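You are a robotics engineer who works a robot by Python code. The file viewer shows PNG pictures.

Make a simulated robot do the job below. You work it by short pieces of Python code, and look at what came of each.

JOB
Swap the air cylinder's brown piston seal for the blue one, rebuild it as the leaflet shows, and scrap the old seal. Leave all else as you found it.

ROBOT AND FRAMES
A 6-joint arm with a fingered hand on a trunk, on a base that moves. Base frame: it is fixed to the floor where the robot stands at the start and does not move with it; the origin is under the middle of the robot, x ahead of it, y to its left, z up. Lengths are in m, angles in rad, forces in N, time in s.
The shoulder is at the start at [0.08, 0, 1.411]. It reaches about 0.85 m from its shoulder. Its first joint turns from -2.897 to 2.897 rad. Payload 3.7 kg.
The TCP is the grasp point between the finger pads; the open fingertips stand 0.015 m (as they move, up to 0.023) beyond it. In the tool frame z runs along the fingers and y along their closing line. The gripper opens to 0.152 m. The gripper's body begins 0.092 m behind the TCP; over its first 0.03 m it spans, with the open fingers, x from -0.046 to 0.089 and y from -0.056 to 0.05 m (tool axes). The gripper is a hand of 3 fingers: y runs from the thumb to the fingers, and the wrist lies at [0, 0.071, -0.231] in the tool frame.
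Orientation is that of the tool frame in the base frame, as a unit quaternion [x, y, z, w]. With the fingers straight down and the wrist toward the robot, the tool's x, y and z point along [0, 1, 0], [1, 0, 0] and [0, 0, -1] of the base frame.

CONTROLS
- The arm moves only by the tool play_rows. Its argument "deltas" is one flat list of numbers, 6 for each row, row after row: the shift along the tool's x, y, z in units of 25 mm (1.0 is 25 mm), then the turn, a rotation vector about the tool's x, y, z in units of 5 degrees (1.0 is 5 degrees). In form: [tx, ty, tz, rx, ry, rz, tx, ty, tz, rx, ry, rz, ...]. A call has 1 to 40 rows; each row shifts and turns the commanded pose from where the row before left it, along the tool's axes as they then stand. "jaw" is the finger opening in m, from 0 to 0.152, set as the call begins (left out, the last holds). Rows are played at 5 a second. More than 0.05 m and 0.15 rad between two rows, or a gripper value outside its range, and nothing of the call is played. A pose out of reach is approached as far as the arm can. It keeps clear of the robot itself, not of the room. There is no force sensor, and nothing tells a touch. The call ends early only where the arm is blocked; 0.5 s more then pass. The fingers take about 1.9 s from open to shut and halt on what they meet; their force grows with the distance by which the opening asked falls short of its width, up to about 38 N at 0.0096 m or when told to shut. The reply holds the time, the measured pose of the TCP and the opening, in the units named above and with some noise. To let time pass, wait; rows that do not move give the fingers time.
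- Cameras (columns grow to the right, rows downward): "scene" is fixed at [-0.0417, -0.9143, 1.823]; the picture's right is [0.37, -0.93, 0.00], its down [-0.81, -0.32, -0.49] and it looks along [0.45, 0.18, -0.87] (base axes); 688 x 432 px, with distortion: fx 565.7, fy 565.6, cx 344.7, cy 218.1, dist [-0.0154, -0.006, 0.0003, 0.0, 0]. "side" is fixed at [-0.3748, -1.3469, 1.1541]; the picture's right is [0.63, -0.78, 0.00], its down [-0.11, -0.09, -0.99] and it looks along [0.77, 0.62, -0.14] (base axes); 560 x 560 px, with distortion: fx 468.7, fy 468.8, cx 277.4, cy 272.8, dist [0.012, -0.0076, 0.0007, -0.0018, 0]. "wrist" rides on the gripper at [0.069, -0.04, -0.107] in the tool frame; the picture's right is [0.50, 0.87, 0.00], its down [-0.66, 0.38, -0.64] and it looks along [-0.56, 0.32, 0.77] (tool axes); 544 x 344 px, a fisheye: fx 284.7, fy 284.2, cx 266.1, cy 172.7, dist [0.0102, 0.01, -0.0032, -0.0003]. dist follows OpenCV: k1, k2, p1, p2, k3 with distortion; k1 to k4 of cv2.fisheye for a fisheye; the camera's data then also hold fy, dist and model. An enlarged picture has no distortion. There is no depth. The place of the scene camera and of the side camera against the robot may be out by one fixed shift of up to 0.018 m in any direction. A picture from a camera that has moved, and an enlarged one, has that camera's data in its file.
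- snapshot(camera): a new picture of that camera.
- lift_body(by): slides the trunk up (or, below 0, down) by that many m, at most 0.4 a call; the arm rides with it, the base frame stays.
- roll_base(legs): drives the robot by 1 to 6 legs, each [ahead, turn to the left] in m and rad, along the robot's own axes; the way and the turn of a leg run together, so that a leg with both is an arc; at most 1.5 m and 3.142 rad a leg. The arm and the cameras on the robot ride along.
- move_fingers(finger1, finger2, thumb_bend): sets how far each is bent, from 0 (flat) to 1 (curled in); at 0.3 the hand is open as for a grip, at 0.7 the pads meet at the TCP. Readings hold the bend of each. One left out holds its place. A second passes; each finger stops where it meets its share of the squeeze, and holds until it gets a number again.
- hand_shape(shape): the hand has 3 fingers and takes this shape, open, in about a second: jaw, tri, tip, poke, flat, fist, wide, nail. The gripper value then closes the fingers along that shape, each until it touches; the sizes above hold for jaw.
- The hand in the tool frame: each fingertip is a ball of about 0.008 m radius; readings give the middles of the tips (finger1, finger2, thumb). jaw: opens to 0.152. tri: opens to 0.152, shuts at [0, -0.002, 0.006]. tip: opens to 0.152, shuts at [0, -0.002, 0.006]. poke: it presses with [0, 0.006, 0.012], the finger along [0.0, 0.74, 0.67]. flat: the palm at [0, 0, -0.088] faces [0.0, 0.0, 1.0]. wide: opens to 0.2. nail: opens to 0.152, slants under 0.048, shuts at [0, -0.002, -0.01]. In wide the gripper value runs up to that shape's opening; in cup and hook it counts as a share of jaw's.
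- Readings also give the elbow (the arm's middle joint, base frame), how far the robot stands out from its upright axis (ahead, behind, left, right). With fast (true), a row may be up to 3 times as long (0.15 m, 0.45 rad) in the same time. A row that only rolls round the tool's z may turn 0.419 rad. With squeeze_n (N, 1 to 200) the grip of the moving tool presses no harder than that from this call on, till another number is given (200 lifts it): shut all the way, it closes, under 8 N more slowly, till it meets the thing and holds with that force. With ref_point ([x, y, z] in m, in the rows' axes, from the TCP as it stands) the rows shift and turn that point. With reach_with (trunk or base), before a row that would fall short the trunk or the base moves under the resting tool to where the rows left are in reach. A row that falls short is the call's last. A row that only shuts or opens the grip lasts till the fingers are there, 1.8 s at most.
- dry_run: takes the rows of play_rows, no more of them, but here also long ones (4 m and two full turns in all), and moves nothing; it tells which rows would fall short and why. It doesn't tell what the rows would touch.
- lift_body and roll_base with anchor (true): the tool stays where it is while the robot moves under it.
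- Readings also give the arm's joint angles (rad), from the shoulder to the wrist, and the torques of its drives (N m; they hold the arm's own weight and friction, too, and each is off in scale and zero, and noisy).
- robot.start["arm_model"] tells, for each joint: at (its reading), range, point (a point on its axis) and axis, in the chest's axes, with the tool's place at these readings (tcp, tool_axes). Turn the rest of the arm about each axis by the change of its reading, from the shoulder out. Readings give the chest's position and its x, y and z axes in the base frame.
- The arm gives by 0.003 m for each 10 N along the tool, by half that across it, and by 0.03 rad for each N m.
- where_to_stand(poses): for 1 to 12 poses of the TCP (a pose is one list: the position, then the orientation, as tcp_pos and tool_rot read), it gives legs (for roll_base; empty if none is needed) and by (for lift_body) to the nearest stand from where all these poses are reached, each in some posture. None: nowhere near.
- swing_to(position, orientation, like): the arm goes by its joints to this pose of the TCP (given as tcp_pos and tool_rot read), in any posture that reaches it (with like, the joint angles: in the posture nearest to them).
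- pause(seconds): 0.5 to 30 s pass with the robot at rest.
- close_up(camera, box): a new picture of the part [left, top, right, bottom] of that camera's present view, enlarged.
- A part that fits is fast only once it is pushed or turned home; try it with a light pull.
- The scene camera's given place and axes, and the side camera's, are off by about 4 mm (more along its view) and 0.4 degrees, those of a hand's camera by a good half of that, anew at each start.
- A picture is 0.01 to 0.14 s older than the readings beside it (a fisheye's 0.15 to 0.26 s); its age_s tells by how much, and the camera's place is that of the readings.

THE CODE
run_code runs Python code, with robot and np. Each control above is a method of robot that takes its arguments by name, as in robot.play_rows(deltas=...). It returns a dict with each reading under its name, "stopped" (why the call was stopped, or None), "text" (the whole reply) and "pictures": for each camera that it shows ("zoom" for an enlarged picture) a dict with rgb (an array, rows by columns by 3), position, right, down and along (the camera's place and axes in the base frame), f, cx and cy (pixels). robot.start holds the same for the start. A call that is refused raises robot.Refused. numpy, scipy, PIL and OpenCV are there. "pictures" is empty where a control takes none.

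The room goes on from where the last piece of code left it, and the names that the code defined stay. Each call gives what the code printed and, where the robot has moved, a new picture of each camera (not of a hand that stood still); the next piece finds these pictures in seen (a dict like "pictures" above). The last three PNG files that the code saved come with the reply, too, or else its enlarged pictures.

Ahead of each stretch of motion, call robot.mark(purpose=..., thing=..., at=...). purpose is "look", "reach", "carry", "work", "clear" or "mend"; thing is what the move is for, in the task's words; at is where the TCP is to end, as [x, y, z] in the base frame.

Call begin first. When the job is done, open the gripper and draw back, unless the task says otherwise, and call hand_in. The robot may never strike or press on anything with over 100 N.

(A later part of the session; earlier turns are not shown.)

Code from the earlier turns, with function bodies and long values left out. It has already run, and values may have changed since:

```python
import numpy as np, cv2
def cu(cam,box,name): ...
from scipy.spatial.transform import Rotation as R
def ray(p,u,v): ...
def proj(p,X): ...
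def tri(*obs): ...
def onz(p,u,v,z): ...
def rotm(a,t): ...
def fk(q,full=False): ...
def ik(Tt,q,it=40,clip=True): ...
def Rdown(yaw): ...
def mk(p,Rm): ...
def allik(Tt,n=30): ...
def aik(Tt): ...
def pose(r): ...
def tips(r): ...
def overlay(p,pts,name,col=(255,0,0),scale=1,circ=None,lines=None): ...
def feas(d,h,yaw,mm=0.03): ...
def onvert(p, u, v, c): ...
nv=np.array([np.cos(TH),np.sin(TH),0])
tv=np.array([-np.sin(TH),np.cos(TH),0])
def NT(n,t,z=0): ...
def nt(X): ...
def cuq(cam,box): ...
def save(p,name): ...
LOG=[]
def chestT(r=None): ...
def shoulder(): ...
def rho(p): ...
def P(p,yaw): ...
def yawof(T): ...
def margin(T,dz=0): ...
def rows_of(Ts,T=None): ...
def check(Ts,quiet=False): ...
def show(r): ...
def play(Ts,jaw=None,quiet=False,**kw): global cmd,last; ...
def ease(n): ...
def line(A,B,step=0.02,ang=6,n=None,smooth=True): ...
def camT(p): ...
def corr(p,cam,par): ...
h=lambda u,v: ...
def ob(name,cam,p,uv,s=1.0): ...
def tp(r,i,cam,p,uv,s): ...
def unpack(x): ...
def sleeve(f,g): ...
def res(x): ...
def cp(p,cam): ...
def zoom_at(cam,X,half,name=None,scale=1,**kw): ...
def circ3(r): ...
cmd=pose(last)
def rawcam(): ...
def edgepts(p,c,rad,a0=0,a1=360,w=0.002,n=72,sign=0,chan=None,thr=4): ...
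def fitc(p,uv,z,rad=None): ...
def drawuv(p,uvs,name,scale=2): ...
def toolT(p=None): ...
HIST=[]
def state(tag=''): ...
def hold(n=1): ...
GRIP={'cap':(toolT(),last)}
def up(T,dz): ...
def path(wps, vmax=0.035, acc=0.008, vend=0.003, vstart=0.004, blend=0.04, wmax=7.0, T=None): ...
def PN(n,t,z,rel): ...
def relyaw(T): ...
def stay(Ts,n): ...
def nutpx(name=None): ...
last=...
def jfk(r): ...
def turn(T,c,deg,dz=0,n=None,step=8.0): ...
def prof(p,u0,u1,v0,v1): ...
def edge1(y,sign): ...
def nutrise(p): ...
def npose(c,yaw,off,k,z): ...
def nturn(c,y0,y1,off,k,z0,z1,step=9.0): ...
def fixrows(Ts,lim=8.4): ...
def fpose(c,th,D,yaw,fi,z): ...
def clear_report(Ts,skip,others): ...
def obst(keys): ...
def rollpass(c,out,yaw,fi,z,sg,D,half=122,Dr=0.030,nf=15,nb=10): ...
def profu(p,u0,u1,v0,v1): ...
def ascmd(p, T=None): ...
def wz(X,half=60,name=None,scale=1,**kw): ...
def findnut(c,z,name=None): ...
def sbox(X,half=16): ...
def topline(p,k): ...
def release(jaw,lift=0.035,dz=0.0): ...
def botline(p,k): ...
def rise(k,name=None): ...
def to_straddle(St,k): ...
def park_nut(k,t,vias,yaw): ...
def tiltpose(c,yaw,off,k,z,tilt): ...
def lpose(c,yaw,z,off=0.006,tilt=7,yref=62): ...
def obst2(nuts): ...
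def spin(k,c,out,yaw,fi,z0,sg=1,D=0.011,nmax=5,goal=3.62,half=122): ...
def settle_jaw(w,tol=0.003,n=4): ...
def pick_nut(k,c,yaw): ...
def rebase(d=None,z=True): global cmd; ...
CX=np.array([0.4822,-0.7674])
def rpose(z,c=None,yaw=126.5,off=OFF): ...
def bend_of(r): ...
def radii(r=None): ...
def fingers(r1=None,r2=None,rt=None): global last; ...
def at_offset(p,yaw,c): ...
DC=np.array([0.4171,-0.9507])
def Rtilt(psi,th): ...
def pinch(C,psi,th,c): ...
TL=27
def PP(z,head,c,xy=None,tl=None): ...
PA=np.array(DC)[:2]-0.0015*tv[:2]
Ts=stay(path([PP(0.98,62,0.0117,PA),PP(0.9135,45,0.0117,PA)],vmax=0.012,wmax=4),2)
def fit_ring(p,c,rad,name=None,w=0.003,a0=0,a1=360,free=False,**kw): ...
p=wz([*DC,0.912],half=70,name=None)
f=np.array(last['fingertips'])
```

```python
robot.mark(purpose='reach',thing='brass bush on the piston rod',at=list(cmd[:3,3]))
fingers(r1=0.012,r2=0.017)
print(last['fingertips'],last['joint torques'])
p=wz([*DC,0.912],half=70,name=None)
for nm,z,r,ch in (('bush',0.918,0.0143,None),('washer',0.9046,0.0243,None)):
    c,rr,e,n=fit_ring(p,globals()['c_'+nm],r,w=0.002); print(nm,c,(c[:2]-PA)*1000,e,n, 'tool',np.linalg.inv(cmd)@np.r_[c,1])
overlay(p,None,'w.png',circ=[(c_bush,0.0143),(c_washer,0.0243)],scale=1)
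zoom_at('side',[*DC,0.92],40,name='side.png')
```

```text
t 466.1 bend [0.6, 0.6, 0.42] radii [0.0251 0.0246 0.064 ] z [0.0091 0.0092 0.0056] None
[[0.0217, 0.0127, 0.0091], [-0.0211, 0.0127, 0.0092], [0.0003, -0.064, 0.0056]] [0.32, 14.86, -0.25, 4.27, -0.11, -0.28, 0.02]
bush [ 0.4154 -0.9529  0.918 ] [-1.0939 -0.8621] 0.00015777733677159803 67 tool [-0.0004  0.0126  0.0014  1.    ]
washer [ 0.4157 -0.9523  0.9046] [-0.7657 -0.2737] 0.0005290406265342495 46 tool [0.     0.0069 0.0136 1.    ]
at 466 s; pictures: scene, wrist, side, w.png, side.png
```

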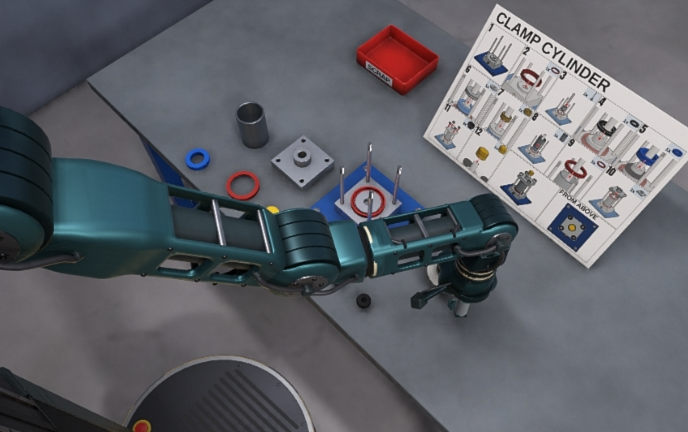

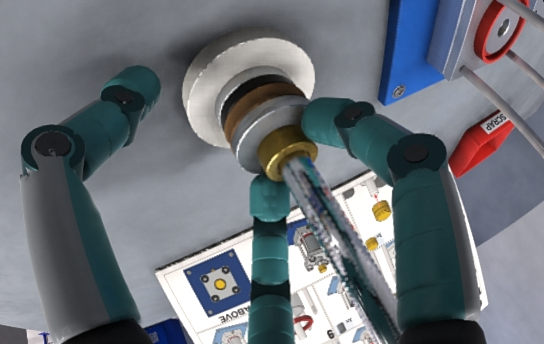

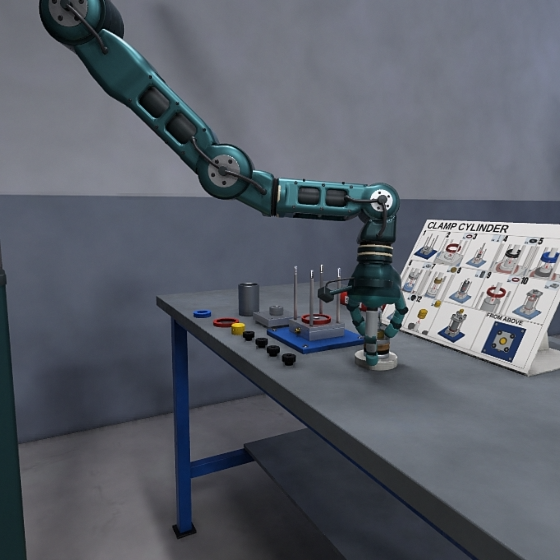

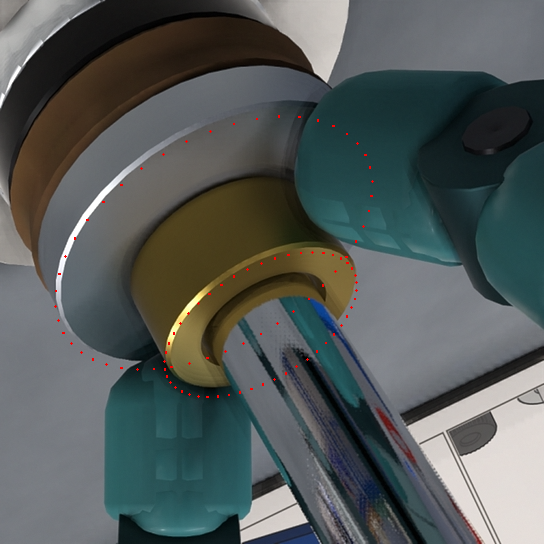

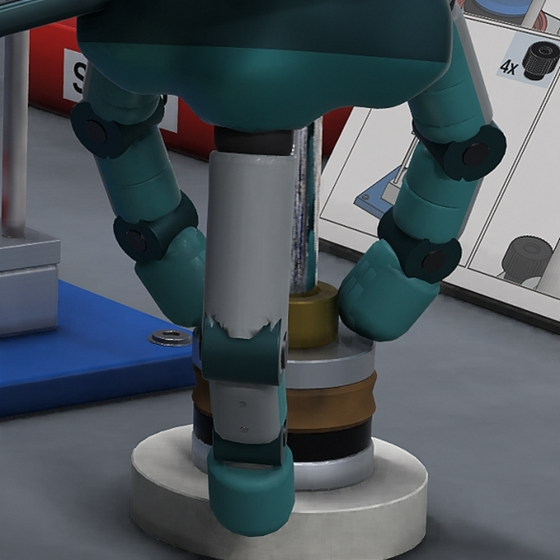

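```python
r=robot.snapshot(camera='wrist'); print({k:v for k,v in r.items() if k not in('pictures','text')})
for h in HIST[-12:]:
    print(h[0],h[4]['fingertips'],h[4]['bend'])
print({k:(v if not isinstance(v,dict) else v.get('fingertips')) for k,v in GRIP.items()})
```

```text
y, heading: [-0.0066, -0.5502, -0.338]\nstands out: [0.569, 0.268, 0.304, 0.304]\nchest position: [-0.008, -0.5496, 1.4553]\nchest axes: [[0.9438, -0.3306, 0.0001], [0.3306, 0.9438, -0.0001], [-0.0001, 0.0002, 1.0]]", 'time_s': 306.4, 'tcp_pos': [0.4659, -0.7234, 1.0266], 'tool_rot': [-0.476, 0.879, 0.001, 0.001], 'gripper_width': 0.021, 'shape': 'jaw', 'bend': [0.65, 0.64, 0.64], 'fingertips': [[0.0147, 0.0081, 0.0058], [-0.0184, 0.0101, 0.0066], [-0.0008, -0.0182, 0.005]], 'joint angles': [-0.026, 0.262, 0.0, 1.927, -0.169, -1.51, -2.922], 'joint torques': [1.44, 13.16, -0.29, 4.84, -0.35, 1.0, -0.03], 'elbow': [0.1841, -0.6135, 1.1349], "joints allow a turn about the tool's z of": [1.222, 0.0], 'trunk travel left (down, up)': [-0.816, 0.024], 'robot x, y, heading': [-0.0066, -0.5502, -0.338], 'stands out': [0.569, 0.268, 0.304, 0.304], 'chest position': [-0.008, -0.5496, 1.4553], 'chest axes': [[0.9438, -0.3306, 0.0001], [0.3306, 0.9438, -0.0001], [-0.0001, 0.0002, 1.0]], 'pictures': {}}), 'B': (array([[-0.9994, -0.0349,  0.    ,  0.5288],
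       [-0.0349,  0.9994,  0.    , -0.7485],
       [-0.    ,  0.    , -1.    ,  1.026 ],
       [ 0.    ,  0.    ,  0.    ,  1.    ]]), {'stopped': None, 'text': "time_s: 366.3\ntcp_pos: [0.5299, -0.7481, 1.0272]\ntool_rot: [-0.016, 1.0, -0.002, 0.0]\ngripper_width: 0.0213\nshape: jaw\nbend: [0.65, 0.65, 0.64]\nfingertips: [[0.0163, 0.0094, 0.0063], [-0.0149, 0.0088, 0.005], [-0.0001, -0.019, 0.0055]]\njoint angles: [-0.124, 0.579, 0.0, 1.389, -0.686, -1.723, -2.012]\njoint torques: [0.76, 16.19, -0.02, 4.59, -0.37, 0.28, 0.21]\nelbow: [0.2774, -0.6256, 1.1928]\njoints allow a turn about the tool's z of: [0.524, -1.047]\ntrunk travel left (down, up): [-0.816, 0.024]\nrobot x, y, heading: [-0.0066, -0.5502, -0.338]\nstands out: [0.626, 0.268, 0.304, 0.304]\nchest position: [-0.0086, -0.5505, 1.4547]\nchest axes: [[0.9437, -0.3307, -0.0002], [0.3307, 0.9437, 0.0003], [0.0001, -0.0003, 1.0]]", 'time_s': 366.3, 'tcp_pos': [0.5299, -0.7481, 1.0272], 'tool_rot': [-0.016, 1.0, -0.002, 0.0], 'gripper_width': 0.0213, 'shape': 'jaw', 'bend': [0.65, 0.65, 0.64], 'fingertips': [[0.0163, 0.0094, 0.0063], [-0.0149, 0.0088, 0.005], [-0.0001, -0.019, 0.0055]], 'joint angles': [-0.124, 0.579, 0.0, 1.389, -0.686, -1.723, -2.012], 'joint torques': [0.76, 16.19, -0.02, 4.59, -0.37, 0.28, 0.21], 'elbow': [0.2774, -0.6256, 1.1928], "joints allow a turn about the tool's z of": [0.524, -1.047], 'trunk travel left (down, up)': [-0.816, 0.024], 'robot x, y, heading': [-0.0066, -0.5502, -0.338], 'stands out': [0.626, 0.268, 0.304, 0.304], 'chest position': [-0.0086, -0.5505, 1.4547], 'chest axes': [[0.9437, -0.3307, -0.0002], [0.3307, 0.9437, 0.0003], [0.0001, -0.0003, 1.0]], 'pictures': {}}), 'head': (array([[-0.8039, -0.5948,  0.    ,  0.4822],
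       [-0.5948,  0.8039,  0.    , -0.7674],
       [-0.    ,  0.    , -1.    ,  1.0225],
       [ 0.    ,  0.    ,  0.    ,  1.    ]]), {'stopped': None, 'text': "time_s: 380.4\ntcp_pos: [0.4821, -0.7673, 1.0215]\ntool_rot: [-0.314, 0.95, 0.0, 0.0]\ngripper_width: 0.0333\nshape: jaw\nbend: [0.63, 0.63, 0.61]\nfingertips: [[0.0193, 0.0113, 0.0053], [-0.0203, 0.0122, 0.0052], [-0.0004, -0.0221, 0.0049]]\njoint angles: [0.007, 0.361, 0.0, 1.749, -0.365, -1.503, -2.644]\njoint torques: [1.07, 16.21, 0.06, 6.24, -0.4, 0.78, 0.08]\nelbow: [0.2147, -0.6292, 1.1476]\njoints allow a turn about the tool's z of: [1.047, -0.349]\ntrunk travel left (down, up): [-0.816, 0.024]\nrobot x, y, heading: [-0.0066, -0.5502, -0.338]\nstands out: [0.598, 0.268, 0.304, 0.304]\nchest position: [-0.0079, -0.5516, 1.4547]\nchest axes: [[0.9438, -0.3306, -0.0004], [0.3306, 0.9438, 0.0], [0.0003, -0.0001, 1.0]]", 'time_s': 380.4, 'tcp_pos': [0.4821, -0.7673, 1.0215], 'tool_rot': [-0.314, 0.95, 0.0, 0.0], 'gripper_width': 0.0333, 'shape': 'jaw', 'bend': [0.63, 0.63, 0.61], 'fingertips': [[0.0193, 0.0113, 0.0053], [-0.0203, 0.0122, 0.0052], [-0.0004, -0.0221, 0.0049]], 'joint angles': [0.007, 0.361, 0.0, 1.749, -0.365, -1.503, -2.644], 'joint torques': [1.07, 16.21, 0.06, 6.24, -0.4, 0.78, 0.08], 'elbow': [0.2147, -0.6292, 1.1476], "joints allow a turn about the tool's z of": [1.047, -0.349], 'trunk travel left (down, up)': [-0.816, 0.024], 'robot x, y, heading': [-0.0066, -0.5502, -0.338], 'stands out': [0.598, 0.268, 0.304, 0.304], 'chest position': [-0.0079, -0.5516, 1.4547], 'chest axes': [[0.9438, -0.3306, -0.0004], [0.3306, 0.9438, 0.0], [0.0003, -0.0001, 1.0]], 'pictures': {}}), 'tube': (array([[-0.8039, -0.5948,  0.    ,  0.485 ],
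       [-0.5948,  0.8039,  0.    , -0.761 ],
       [ 0.    ,  0.    , -1.    ,  0.9805],
       [ 0.    ,  0.    ,  0.    ,  1.    ]]), {'stopped': None, 'text': "time_s: 425.0\ntcp_pos: [0.4868, -0.7602, 0.9819]\ntool_rot: [-0.314, 0.949, -0.001, 0.0]\ngripper_width: 0.0552\nshape: jaw\nbend: [0.54, 0.59, 0.54]\nfingertips: [[0.0336, 0.0186, 0.0077], [-0.0255, 0.0147, 0.0065], [0.0007, -0.0391, 0.0073]]\njoint angles: [-0.012, 0.321, 0.0, 1.648, -0.384, -1.377, -2.578]\njoint torques: [0.95, 12.53, -0.45, 5.36, -0.3, 0.44, 0.02]\nelbow: [0.1993, -0.6221, 1.1456]\njoints allow a turn about the tool's z of: [1.222, -0.349]\ntrunk travel left (down, up): [-0.816, 0.024]\nrobot x, y, heading: [-0.0066, -0.5502, -0.338]\nstands out: [0.605, 0.268, 0.304, 0.304]\nchest position: [-0.0067, -0.5509, 1.4549]\nchest axes: [[0.9438, -0.3306, -0.0001], [0.3306, 0.9438, 0.0], [0.0001, -0.0001, 1.0]]", 'time_s': 425.0, 'tcp_pos': [0.4868, -0.7602, 0.9819], 'tool_rot': [-0.314, 0.949, -0.001, 0.0], 'gripper_width': 0.0552, 'shape': 'jaw', 'bend': [0.54, 0.59, 0.54], 'fingertips': [[0.0336, 0.0186, 0.0077], [-0.0255, 0.0147, 0.0065], [0.0007, -0.0391, 0.0073]], 'joint angles': [-0.012, 0.321, 0.0, 1.648, -0.384, -1.377, -2.578], 'joint torques': [0.95, 12.53, -0.45, 5.36, -0.3, 0.44, 0.02], 'elbow': [0.1993, -0.6221, 1.1456], "joints allow a turn about the tool's z of": [1.222, -0.349], 'trunk travel left (down, up)': [-0.816, 0.024], 'robot x, y, heading': [-0.0066, -0.5502, -0.338], 'stands out': [0.605, 0.268, 0.304, 0.304], 'chest position': [-0.0067, -0.5509, 1.4549], 'chest axes': [[0.9438, -0.3306, -0.0001], [0.3306, 0.9438, 0.0], [0.0001, -0.0001, 1.0]], 'pictures': {}}), 'piston': (array([[-0.8039, -0.5948,  0.    ,  0.4827],
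       [-0.5948,  0.8039,  0.    , -0.7677],
       [-0.    ,  0.    , -1.    ,  1.042 ],
       [ 0.    ,  0.    ,  0.    ,  1.    ]]), {'stopped': None, 'text': "time_s: 445.3\ntcp_pos: [0.4828, -0.7652, 1.0402]\ntool_rot: [-0.312, 0.95, -0.002, 0.001]\ngripper_width: 0.0114\nshape: jaw\nbend: [0.68, 0.69, 0.66]\nfingertips: [[0.0103, 0.0066, 0.0055], [-0.0104, 0.0067, 0.0053], [-0.0002, -0.014, 0.0061]]\njoint angles: [0.002, 0.382, 0.0, 1.794, -0.37, -1.566, -2.662]\njoint torques: [0.77, 14.14, -0.47, 4.97, -0.43, 0.76, 0.12]\nelbow: [0.2199, -0.6299, 1.1497]\njoints allow a turn about the tool's z of: [1.047, -0.349]\ntrunk travel left (down, up): [-0.816, 0.024]\nrobot x, y, heading: [-0.0066, -0.5502, -0.338]\nstands out: [0.591, 0.268, 0.304, 0.304]\nchest position: [-0.0065, -0.551, 1.4548]\nchest axes: [[0.9438, -0.3306, -0.0003], [0.3306, 0.9438, 0.0001], [0.0003, -0.0002, 1.0]]", 'time_s': 445.3, 'tcp_pos': [0.4828, -0.7652, 1.0402], 'tool_rot': [-0.312, 0.95, -0.002, 0.001], 'gripper_width': 0.0114, 'shape': 'jaw', 'bend': [0.68, 0.69, 0.66], 'fingertips': [[0.0103, 0.0066, 0.0055], [-0.0104, 0.0067, 0.0053], [-0.0002, -0.014, 0.0061]], 'joint angles': [0.002, 0.382, 0.0, 1.794, -0.37, -1.566, -2.662], 'joint torques': [0.77, 14.14, -0.47, 4.97, -0.43, 0.76, 0.12], 'elbow': [0.2199, -0.6299, 1.1497], "joints allow a turn about the tool's z of": [1.047, -0.349], 'trunk travel left (down, up)': [-0.816, 0.024], 'robot x, y, heading': [-0.0066, -0.5502, -0.338], 'stands out': [0.591, 0.268, 0.304, 0.304], 'chest position': [-0.0065, -0.551, 1.4548], 'chest axes': [[0.9438, -0.3306, -0.0003], [0.3306, 0.9438, 0.0001], [0.0003, -0.0002, 1.0]], 'pictures': {}})}
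at 466 s; pictures: none, as the robot has not moved
```

```python
r=robot.snapshot(camera='wrist'); print(r.get('fingertips'),r.get('bend'),r.get('time_s'))
PB=PA+np.array([-0.0003,-0.0003])
Ts=path([PP(0.9135+0.025,52,0.0117,PA)],vmax=0.008,wmax=4,vstart=0.002,vend=0.006)
if check(Ts)>0.02:
    robot.mark(purpose='carry',thing='brass bush, up and off the piston rod',at=list(PP(1.05,80,0.0117,PA)[:3,3]))
    play(Ts); state('bush up')
    print(last['fingertips'])
    p=wz([*DC,0.93],half=90,name='w.png',circ=[([*PA,0.943],0.0143),([*PA,0.9046],0.0243)])
    zoom_at('side',[*DC,0.93],40,name='side.png')
```

```text
None None None
rows 4 min margin 0.403 at 3 [ 0.5914  0.6723  0.      0.8985 -0.2248 -1.6039 -1.4294] jump 0.04
t 467.3 tcp [ 0.4046 -0.9559  0.9381] yaw 28.59 err mm [-0.3  2.4 -0.4] deg [-0.16 -0.12 -0.01] w 0.0603 bend [0.64, 0.63, 0.42] chest z 1.4554 stop None
bush up cam-cmd mm [-0.8  2.6 -0.3] [-0.31 -0.06  0.08] | read-cmd [-0.3  2.4 -0.4] [-0.16 -0.12 -0.01] | grip c [ -0.7 -25. ] dia 62.0 tipz [0.0085 0.0082 0.0056] tq [1.13, 17.17, -0.31, 5.05, -0.17, -0.07, 0.1]
[[0.017, 0.0097, 0.0085], [-0.017, 0.0104, 0.0082], [0.0003, -0.064, 0.0056]]
at 467 s; pictures: scene, wrist, side, w.png, side.png
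```

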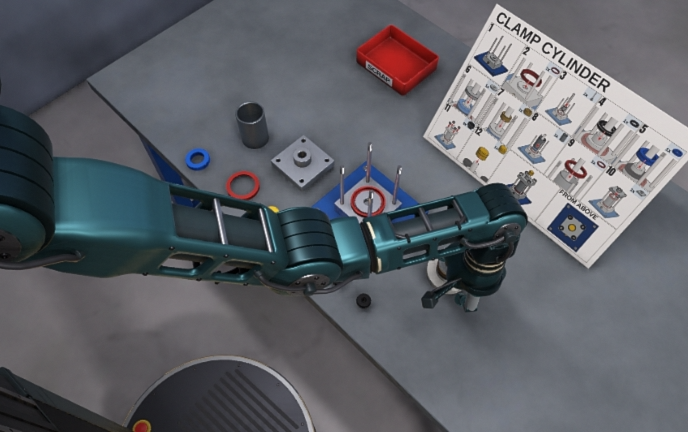

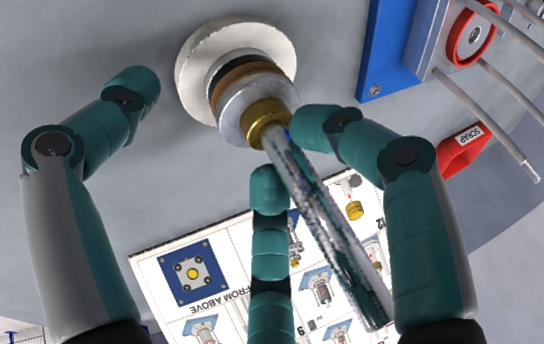

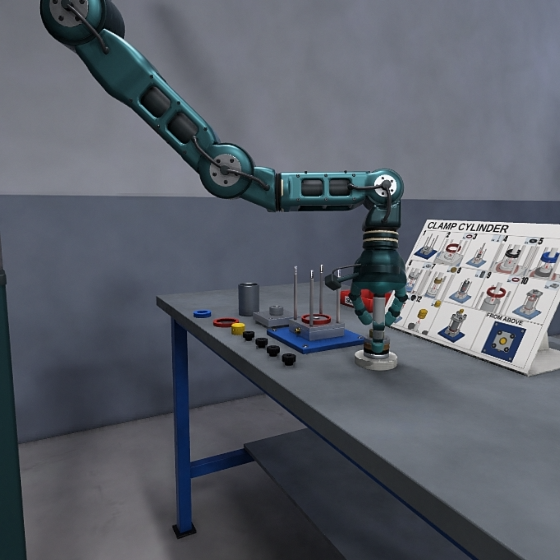

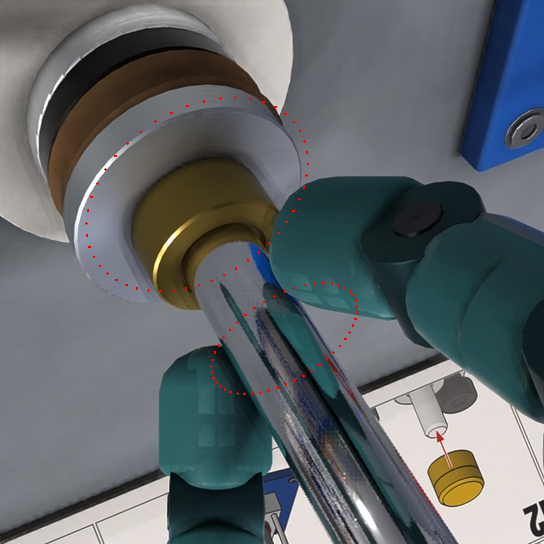

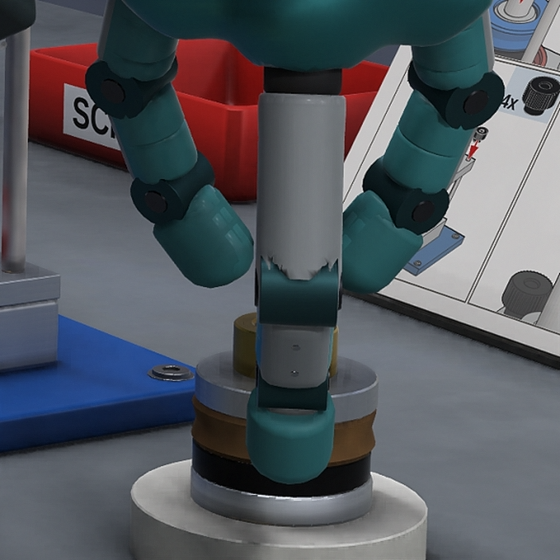

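```python
s=robot.snapshot(camera='scene')['pictures']['scene']
z=cuq('scene',[430,70,570,158]); save(z,'l1.png')
z=cuq('side',[420,215,560,355]); save(z,'l2.png')
z=cuq('wrist',[290,150,410,270]); save(z,'l3.png')
```

```text
at 467 s; pictures: l1.png, l2.png, l3.png
```

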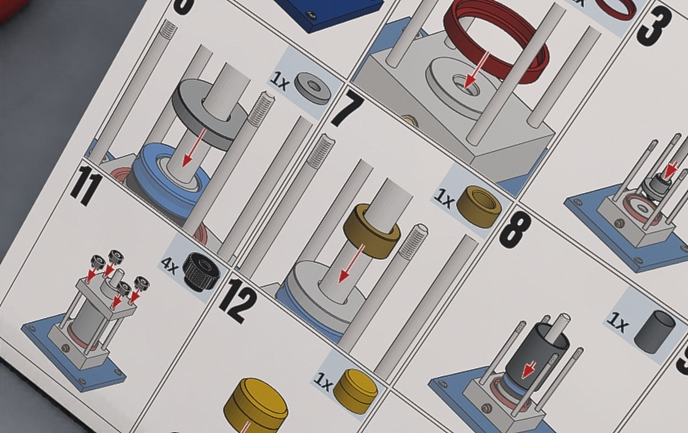

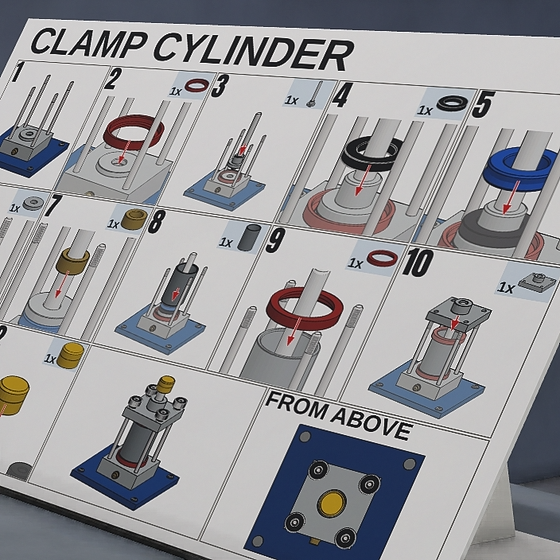

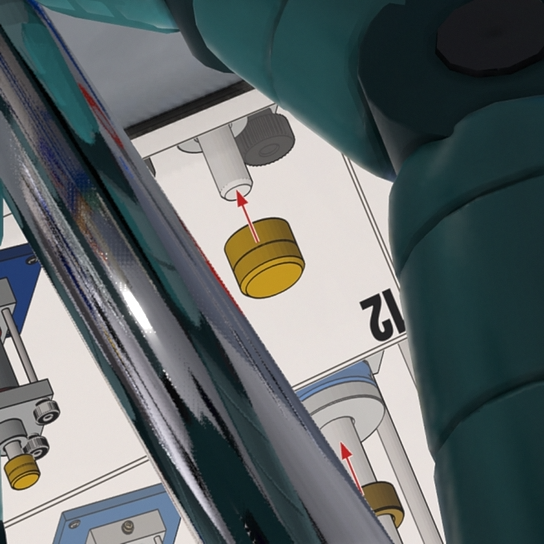

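```python
p=wz([*DC,0.915],half=70,name=None)
for nm,z,r in (('bush',0.918,0.0143),('washer',0.9046,0.0243)):
    c,rr,e,n=fit_ring(p,[*(PA+[0,-0.002]),z],r,w=0.003); print(nm,c,(c[:2]-PA)*1000,e,n, 'tool',np.linalg.inv(cmd)@np.r_[c,1]); globals()['c_'+nm]=c
overlay(p,None,'w.png',circ=[(c_bush,0.0143),(c_washer,0.0243)],scale=1)
p2=wz([*DC,1.0],half=90,name='w2.png',circ=[([*c_bush[:2],1.0235],0.008),([*c_bush[:2],0.98],0.008)])
zoom_at('side',[*DC,0.88],40,name='side.png',circ=[([*DC,0.8686],0.04)])
for r in LOG[-6:]: print(r['time_s'],r['bend'],r['fingertips'])
```

```text
bush [ 0.4176 -0.9543  0.918 ] [ 1.1261 -2.2203] 0.000332201929680611 53 tool [-0.0025  0.0023  0.0242  1.    ]
washer [ 0.4166 -0.9552  0.9046] [ 0.065  -3.1618] 0.00039766310253437284 59 tool [-0.0028 -0.005   0.0355  1.    ]
458.1 [0.57, 0.57, 0.56] [[0.0286, 0.0172, 0.0056], [-0.029, 0.0168, 0.0056], [0.0003, -0.0326, 0.0059]]
460.7 [0.58, 0.58, 0.58] [[0.0276, 0.0159, 0.006], [-0.027, 0.015, 0.0059], [-0.0001, -0.0307, 0.0062]]
461.9 [0.58, 0.58, 0.43] [[0.0276, 0.0159, 0.006], [-0.027, 0.015, 0.0059], [0.0003, -0.0632, 0.0059]]
465.0 [0.58, 0.58, 0.42] [[0.0276, 0.0159, 0.006], [-0.027, 0.015, 0.0059], [0.0003, -0.064, 0.0056]]
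466.1 [0.6, 0.6, 0.42] [[0.0217, 0.0127, 0.0091], [-0.0211, 0.0127, 0.0092], [0.0003, -0.064, 0.0056]]
467.3 [0.64, 0.63, 0.42] [[0.017, 0.0097, 0.0085], [-0.017, 0.0104, 0.0082], [0.0003, -0.064, 0.0056]]
at 467 s; pictures: w.png, w2.png, side.png
```

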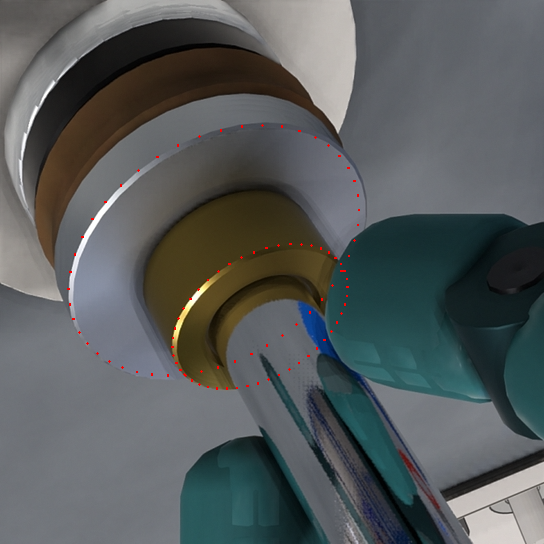

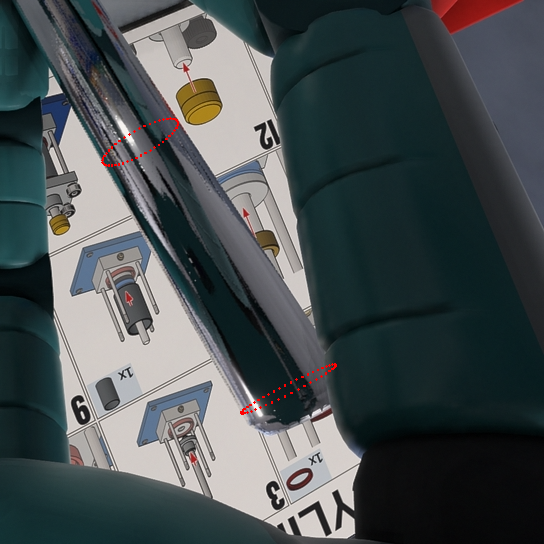

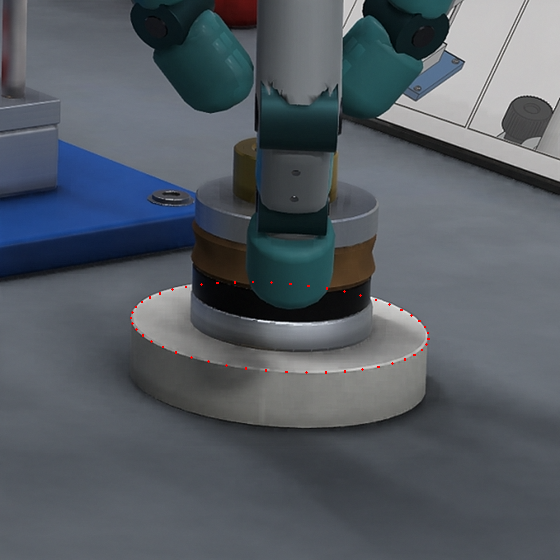

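```python
def PQ(z,head,c,xy,zt=0.008,tl=None):
    Rm=Rtilt(head-23.5,tl or TL); return mk(np.array([xy[0],xy[1],z])-Rm@np.array([0,c,zt]),Rm)
robot.mark(purpose='mend',thing='brass bush, pinch it anew',at=list(PQ(0.914,45,0.0123,PA)[:3,3]))
fingers(r1=0.030,r2=0.030)
PA2=PA+np.array([0.0009,-0.0022])
Ts=stay(path([PQ(0.9142,47,0.0123,PA2)],vmax=0.008,wmax=4),2)
play(Ts,squeeze_n=20); state('again'); print(last['fingertips'])
p=wz([*DC,0.912],half=70,name=None)
for nm,z,r in (('bush',0.918,0.0143),('washer',0.9046,0.0243)):
    c,rr,e,n=fit_ring(p,[*PA2,z],r,w=0.003); print(nm,c,(c[:2]-PA2)*1000,e,n, 'tool',np.linalg.inv(cmd)@np.r_[c,1]); globals()['c_'+nm]=c
overlay(p,None,'w.png',circ=[(c_bush,0.0143),(c_washer,0.0243)],scale=1)
zoom_at('side',[*DC,0.92],40,name='side.png')
```

```text
t 468.4 bend [0.58, 0.58, 0.42] radii [0.0302 0.031  0.064 ] z [0.0053 0.0055 0.0056] None
t 469.7 tcp [ 0.4051 -0.9604  0.9166] yaw 23.34 err mm [ 1.1 -0.3  0.9] deg [ 0.05 -0.14 -0.16] w 0.0684 bend [0.58, 0.58, 0.42] chest z 1.4555 stop None
again cam-cmd mm [-1.1 -0.3 -0.4] [-0.01 -0.17 -0.17] | read-cmd [ 1.1 -0.3  0.9] [ 0.05 -0.14 -0.16] | grip c [ -1.1 -19.7] dia 72.7 tipz [0.0057 0.006  0.0056] tq [0.93, 17.9, -0.11, 4.56, -0.11, -0.2, 0.18]
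[[0.0269, 0.0147, 0.0057], [-0.0274, 0.016, 0.006], [0.0003, -0.064, 0.0056]]
bush [ 0.4167 -0.9518  0.918 ] [-0.7446  2.4486] 0.00011925834411822753 67 tool [0.0025 0.0143 0.0047 1.    ]
washer [ 0.4159 -0.9526  0.9046] [-1.4624  1.7022] 0.0001582120060318326 49 tool [0.0021 0.0074 0.0163 1.    ]
at 470 s; pictures: scene, wrist, side, w.png, side.png
```

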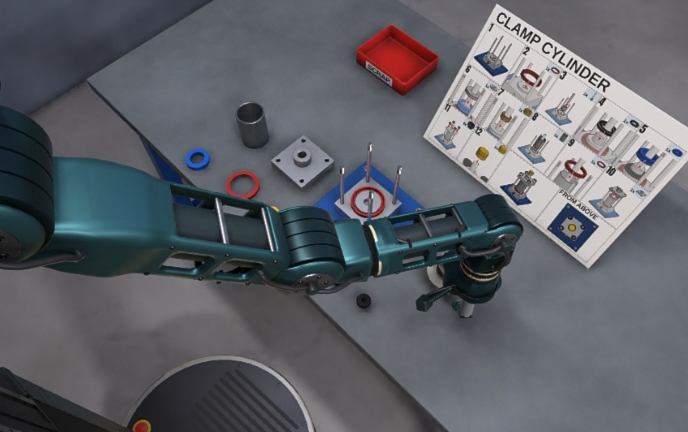

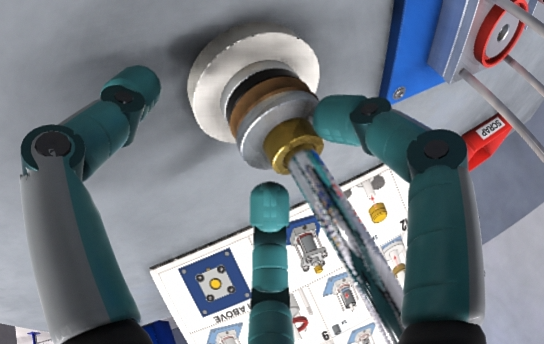

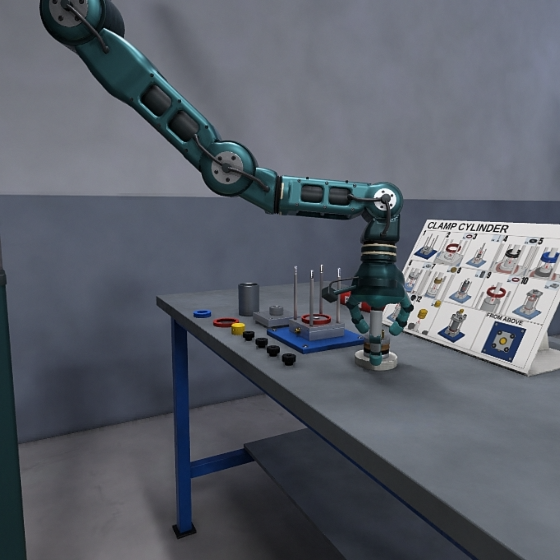

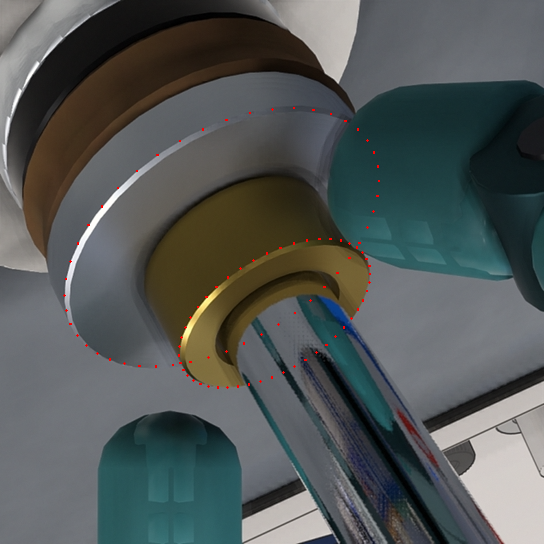

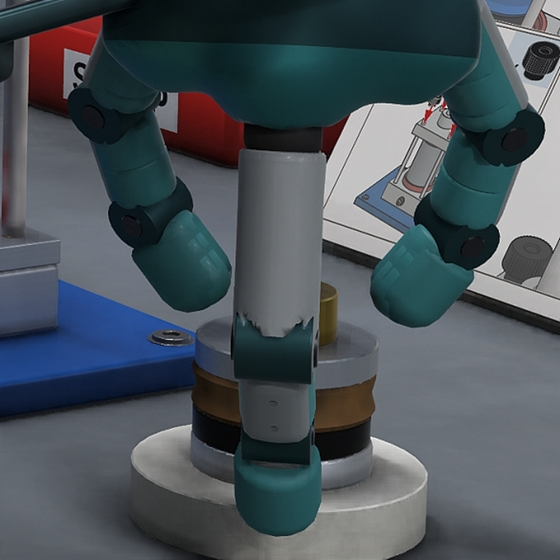

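```python
robot.mark(purpose='reach',thing='brass bush on the piston rod',at=list(cmd[:3,3]))
fingers(r1=0.019,r2=0.0135)
print(last['fingertips'],last['joint torques'])
play(hold(3),quiet=True); print(last['time_s'],last['bend'],last['fingertips'],last['joint torques'])
p=wz([*DC,0.912],half=70,name=None)
for nm,z,r in (('bush',0.918,0.0143),('washer',0.9046,0.0243)):
    c,rr,e,n=fit_ring(p,globals()['c_'+nm],r,w=0.003); print(nm,c,(c[:2]-PA2)*1000,e,n, 'tool',np.linalg.inv(cmd)@np.r_[c,1]); globals()['c_'+nm]=c
overlay(p,None,'w.png',circ=[(c_bush,0.0143),(c_washer,0.0243)],scale=1)
zoom_at('side',[*DC,0.92],40,name='side.png')
```

```text
t 471.0 bend [0.61, 0.62, 0.42] radii [0.0233 0.0205 0.064 ] z [0.0091 0.0087 0.0056] None
[[0.0204, 0.0113, 0.0091], [-0.0175, 0.0106, 0.0087], [0.0003, -0.064, 0.0056]] [1.55, 17.34, -0.29, 4.4, -0.39, 0.24, 0.32]
471.7 [0.61, 0.62, 0.42] [[0.0211, 0.0119, 0.0086], [-0.0175, 0.0106, 0.0087], [0.0003, -0.064, 0.0056]] [1.4, 15.94, -0.34, 4.08, -0.43, 0.04, 0.37]
bush [ 0.415  -0.9528  0.918 ] [-2.4377  1.5143] 0.00023965225496833803 57 tool [0.0024 0.0126 0.0039 1.    ]
washer [ 0.4156 -0.9532  0.9046] [-1.7818  1.1158] 0.00039732810236794633 46 tool [0.0017 0.0069 0.016  1.    ]
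at 472 s; pictures: scene, wrist, side, w.png, side.png
```

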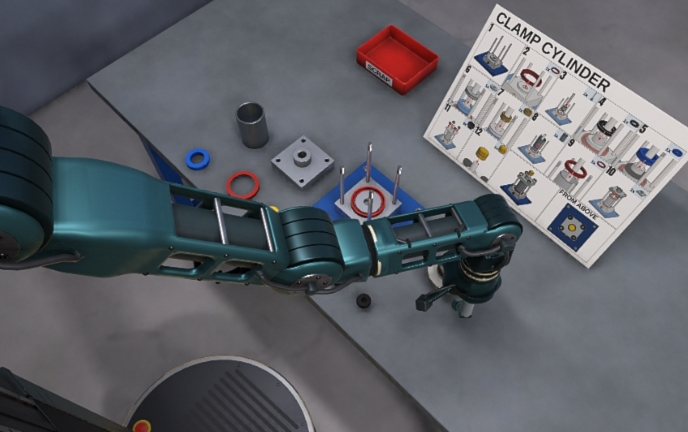

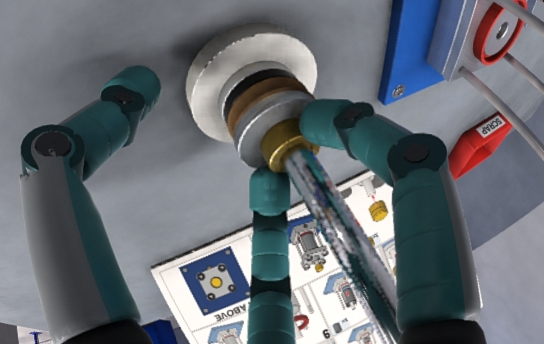

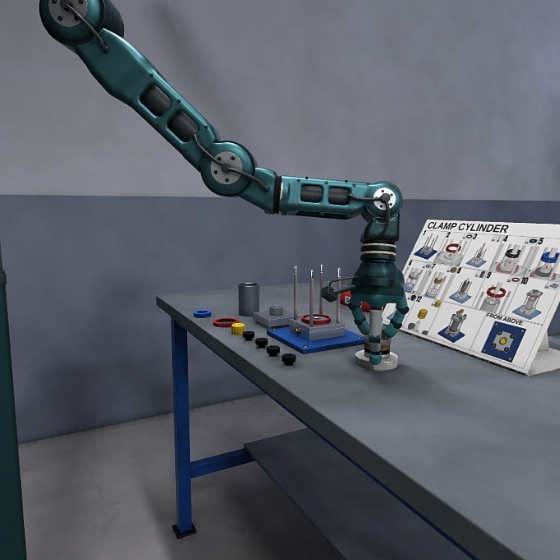

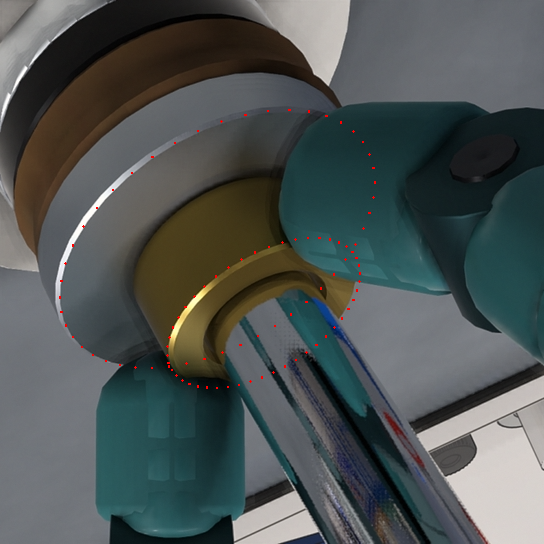

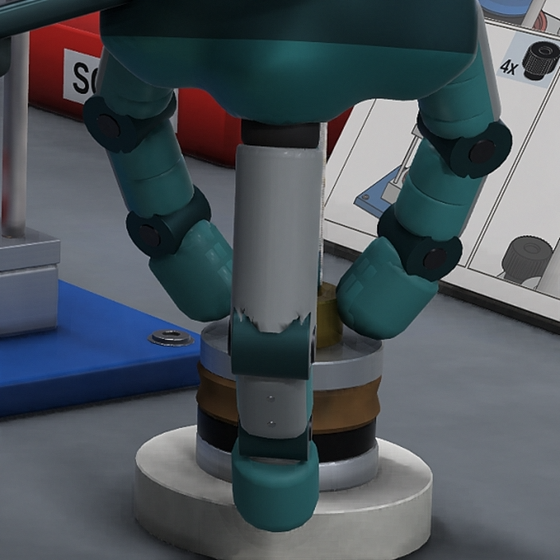

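```python
def slide(T,xy,dz,dyaw,dxy=(0,0)):
    Rz=R.from_euler('z',dyaw,degrees=True).as_matrix(); c=np.array([xy[0],xy[1],0]); U=T.copy()
    U[:3,:3]=Rz@T[:3,:3]; U[:3,3]=Rz@(T[:3,3]-c)+c+np.array([dxy[0],dxy[1],dz]); return U
G_bush=cmd.copy(); AX=np.array([0.4153,-0.9528])
Ts=path([slide(G_bush,AX,0.022,5,(0,-0.0005))],vmax=0.008,wmax=4,vstart=0.002,vend=0.006)
if check(Ts)>0.02:
    robot.mark(purpose='carry',thing='brass bush, up and off the piston rod',at=list(slide(G_bush,AX,0.135,33)[:3,3]))
    play(Ts); state('bush up')
    print(last['fingertips'])
    p=wz([*DC,0.93],half=90,name='w.png',circ=[([*AX,0.940],0.0143),([*AX,0.9046],0.0243)])
    zoom_at('side',[*DC,0.92],40,name='side.png')
```

```text
rows 4 min margin 0.413 at 3 [ 0.596   0.6836  0.      0.8779 -0.2246 -1.5937 -1.4317] jump 0.03
t 473.0 tcp [ 0.4051 -0.9605  0.9375] yaw 28.33 err mm [ 0.4  1.  -0.2] deg [-0.21 -0.03 -0.27] w 0.0583 bend [0.66, 0.68, 0.42] chest z 1.4552 stop None
bush up cam-cmd mm [-1.1  1.5  0.3] [-0.23 -0.07 -0.14] | read-cmd [ 0.4  1.  -0.2] [-0.21 -0.03 -0.27] | grip c [  3.1 -27.3] dia 57.6 tipz [0.005  0.0058 0.0056] tq [0.44, 18.15, -0.45, 4.96, 0.04, -0.2, 0.16]
[[0.0141, 0.0078, 0.005], [-0.0104, 0.0069, 0.0058], [0.0003, -0.064, 0.0056]]
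at 473 s; pictures: scene, wrist, side, w.png, side.png
```

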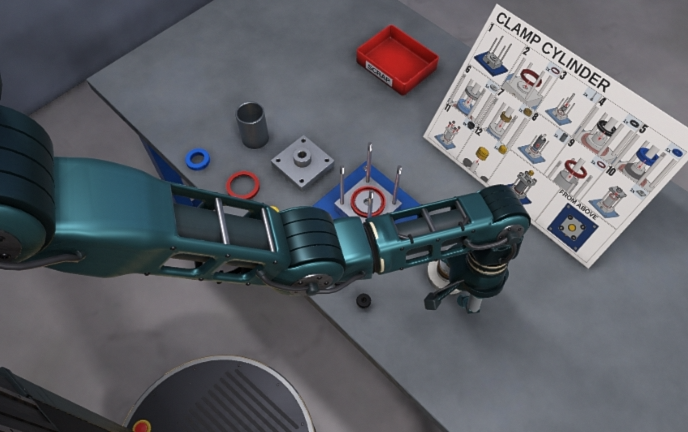

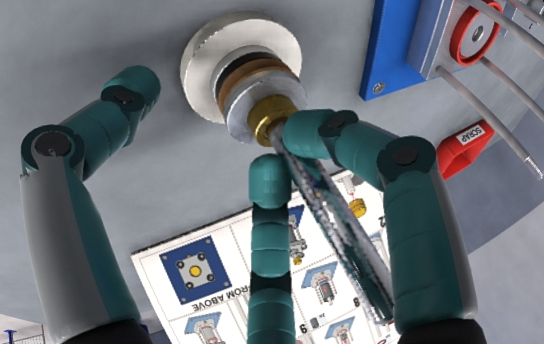

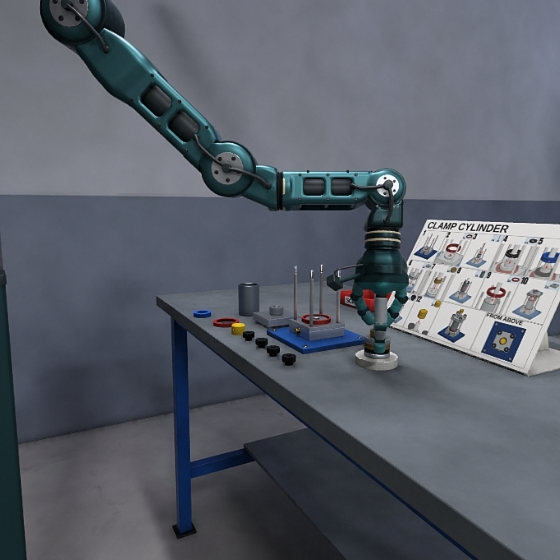

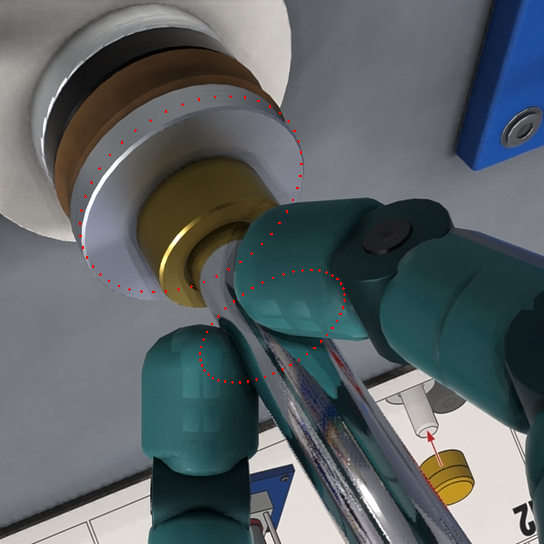

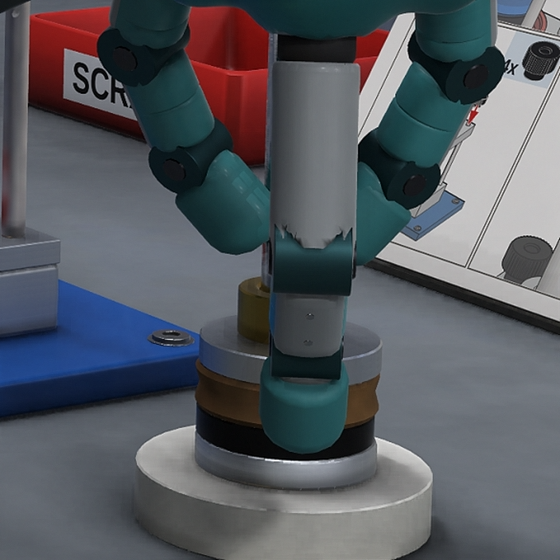

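```python
p=wz([*DC,0.915],half=70,name=None)
for nm,z,r in (('bush',0.918,0.0143),('washer',0.9046,0.0243)):
    c,rr,e,n=fit_ring(p,[*(AX+[0,-0.001]),z],r,w=0.003); print(nm,c,(c[:2]-AX)*1000,e,n, 'tool',np.linalg.inv(cmd)@np.r_[c,1]); globals()['c_'+nm]=c
def balls(p,name,T=None,r=None,rad=0.008,scale=1,circ=None):
    T=cmd if T is None else T; f=np.array((r or last)['fingertips']); X=(T@np.c_[f,np.ones(3)].T).T[:,:3]
    L=[]
    for x in X:
        d=x-np.array(p['position']); d/=np.linalg.norm(d); e1=np.cross(d,[0,0,1]); e1/=np.linalg.norm(e1); e2=np.cross(d,e1)
        a=np.linspace(0,2*np.pi,40); L.append(x+rad*(np.cos(a)[:,None]*e1+np.sin(a)[:,None]*e2))
    overlay(p,X,name,lines=L,scale=scale,circ=circ)
p=wz([*AX,0.935],half=55)
balls(p,'w.png',scale=2,circ=[([*c_bush[:2],z],0.008,(0,255,0)) for z in (0.92,0.936,0.95)])
p2=wz([*DC,1.0],half=90,name='w2.png',circ=[([*c_bush[:2],1.0235],0.008),([*c_bush[:2],0.98],0.008)])
ps=zoom_at('side',[*DC,0.925],25)
Tt=toolT(); balls(ps,'side.png',T=Tt,scale=2,circ=[([*(c_bush[:2]+Tt[:2,3]-cmd[:2,3]),0.918],0.0143,(0,255,0))])
```

```text
bush [ 0.4181 -0.953   0.918 ] [ 2.7882 -0.2294] 0.00010042227357963222 43 tool [0.0011 0.0051 0.0248 1.    ]
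washer [ 0.4182 -0.9536  0.9046] [ 2.9239 -0.8431] 0.00011402012975376616 58 tool [ 0.0005 -0.0011  0.0366  1.    ]
at 473 s; pictures: w.png, w2.png, side.png
```

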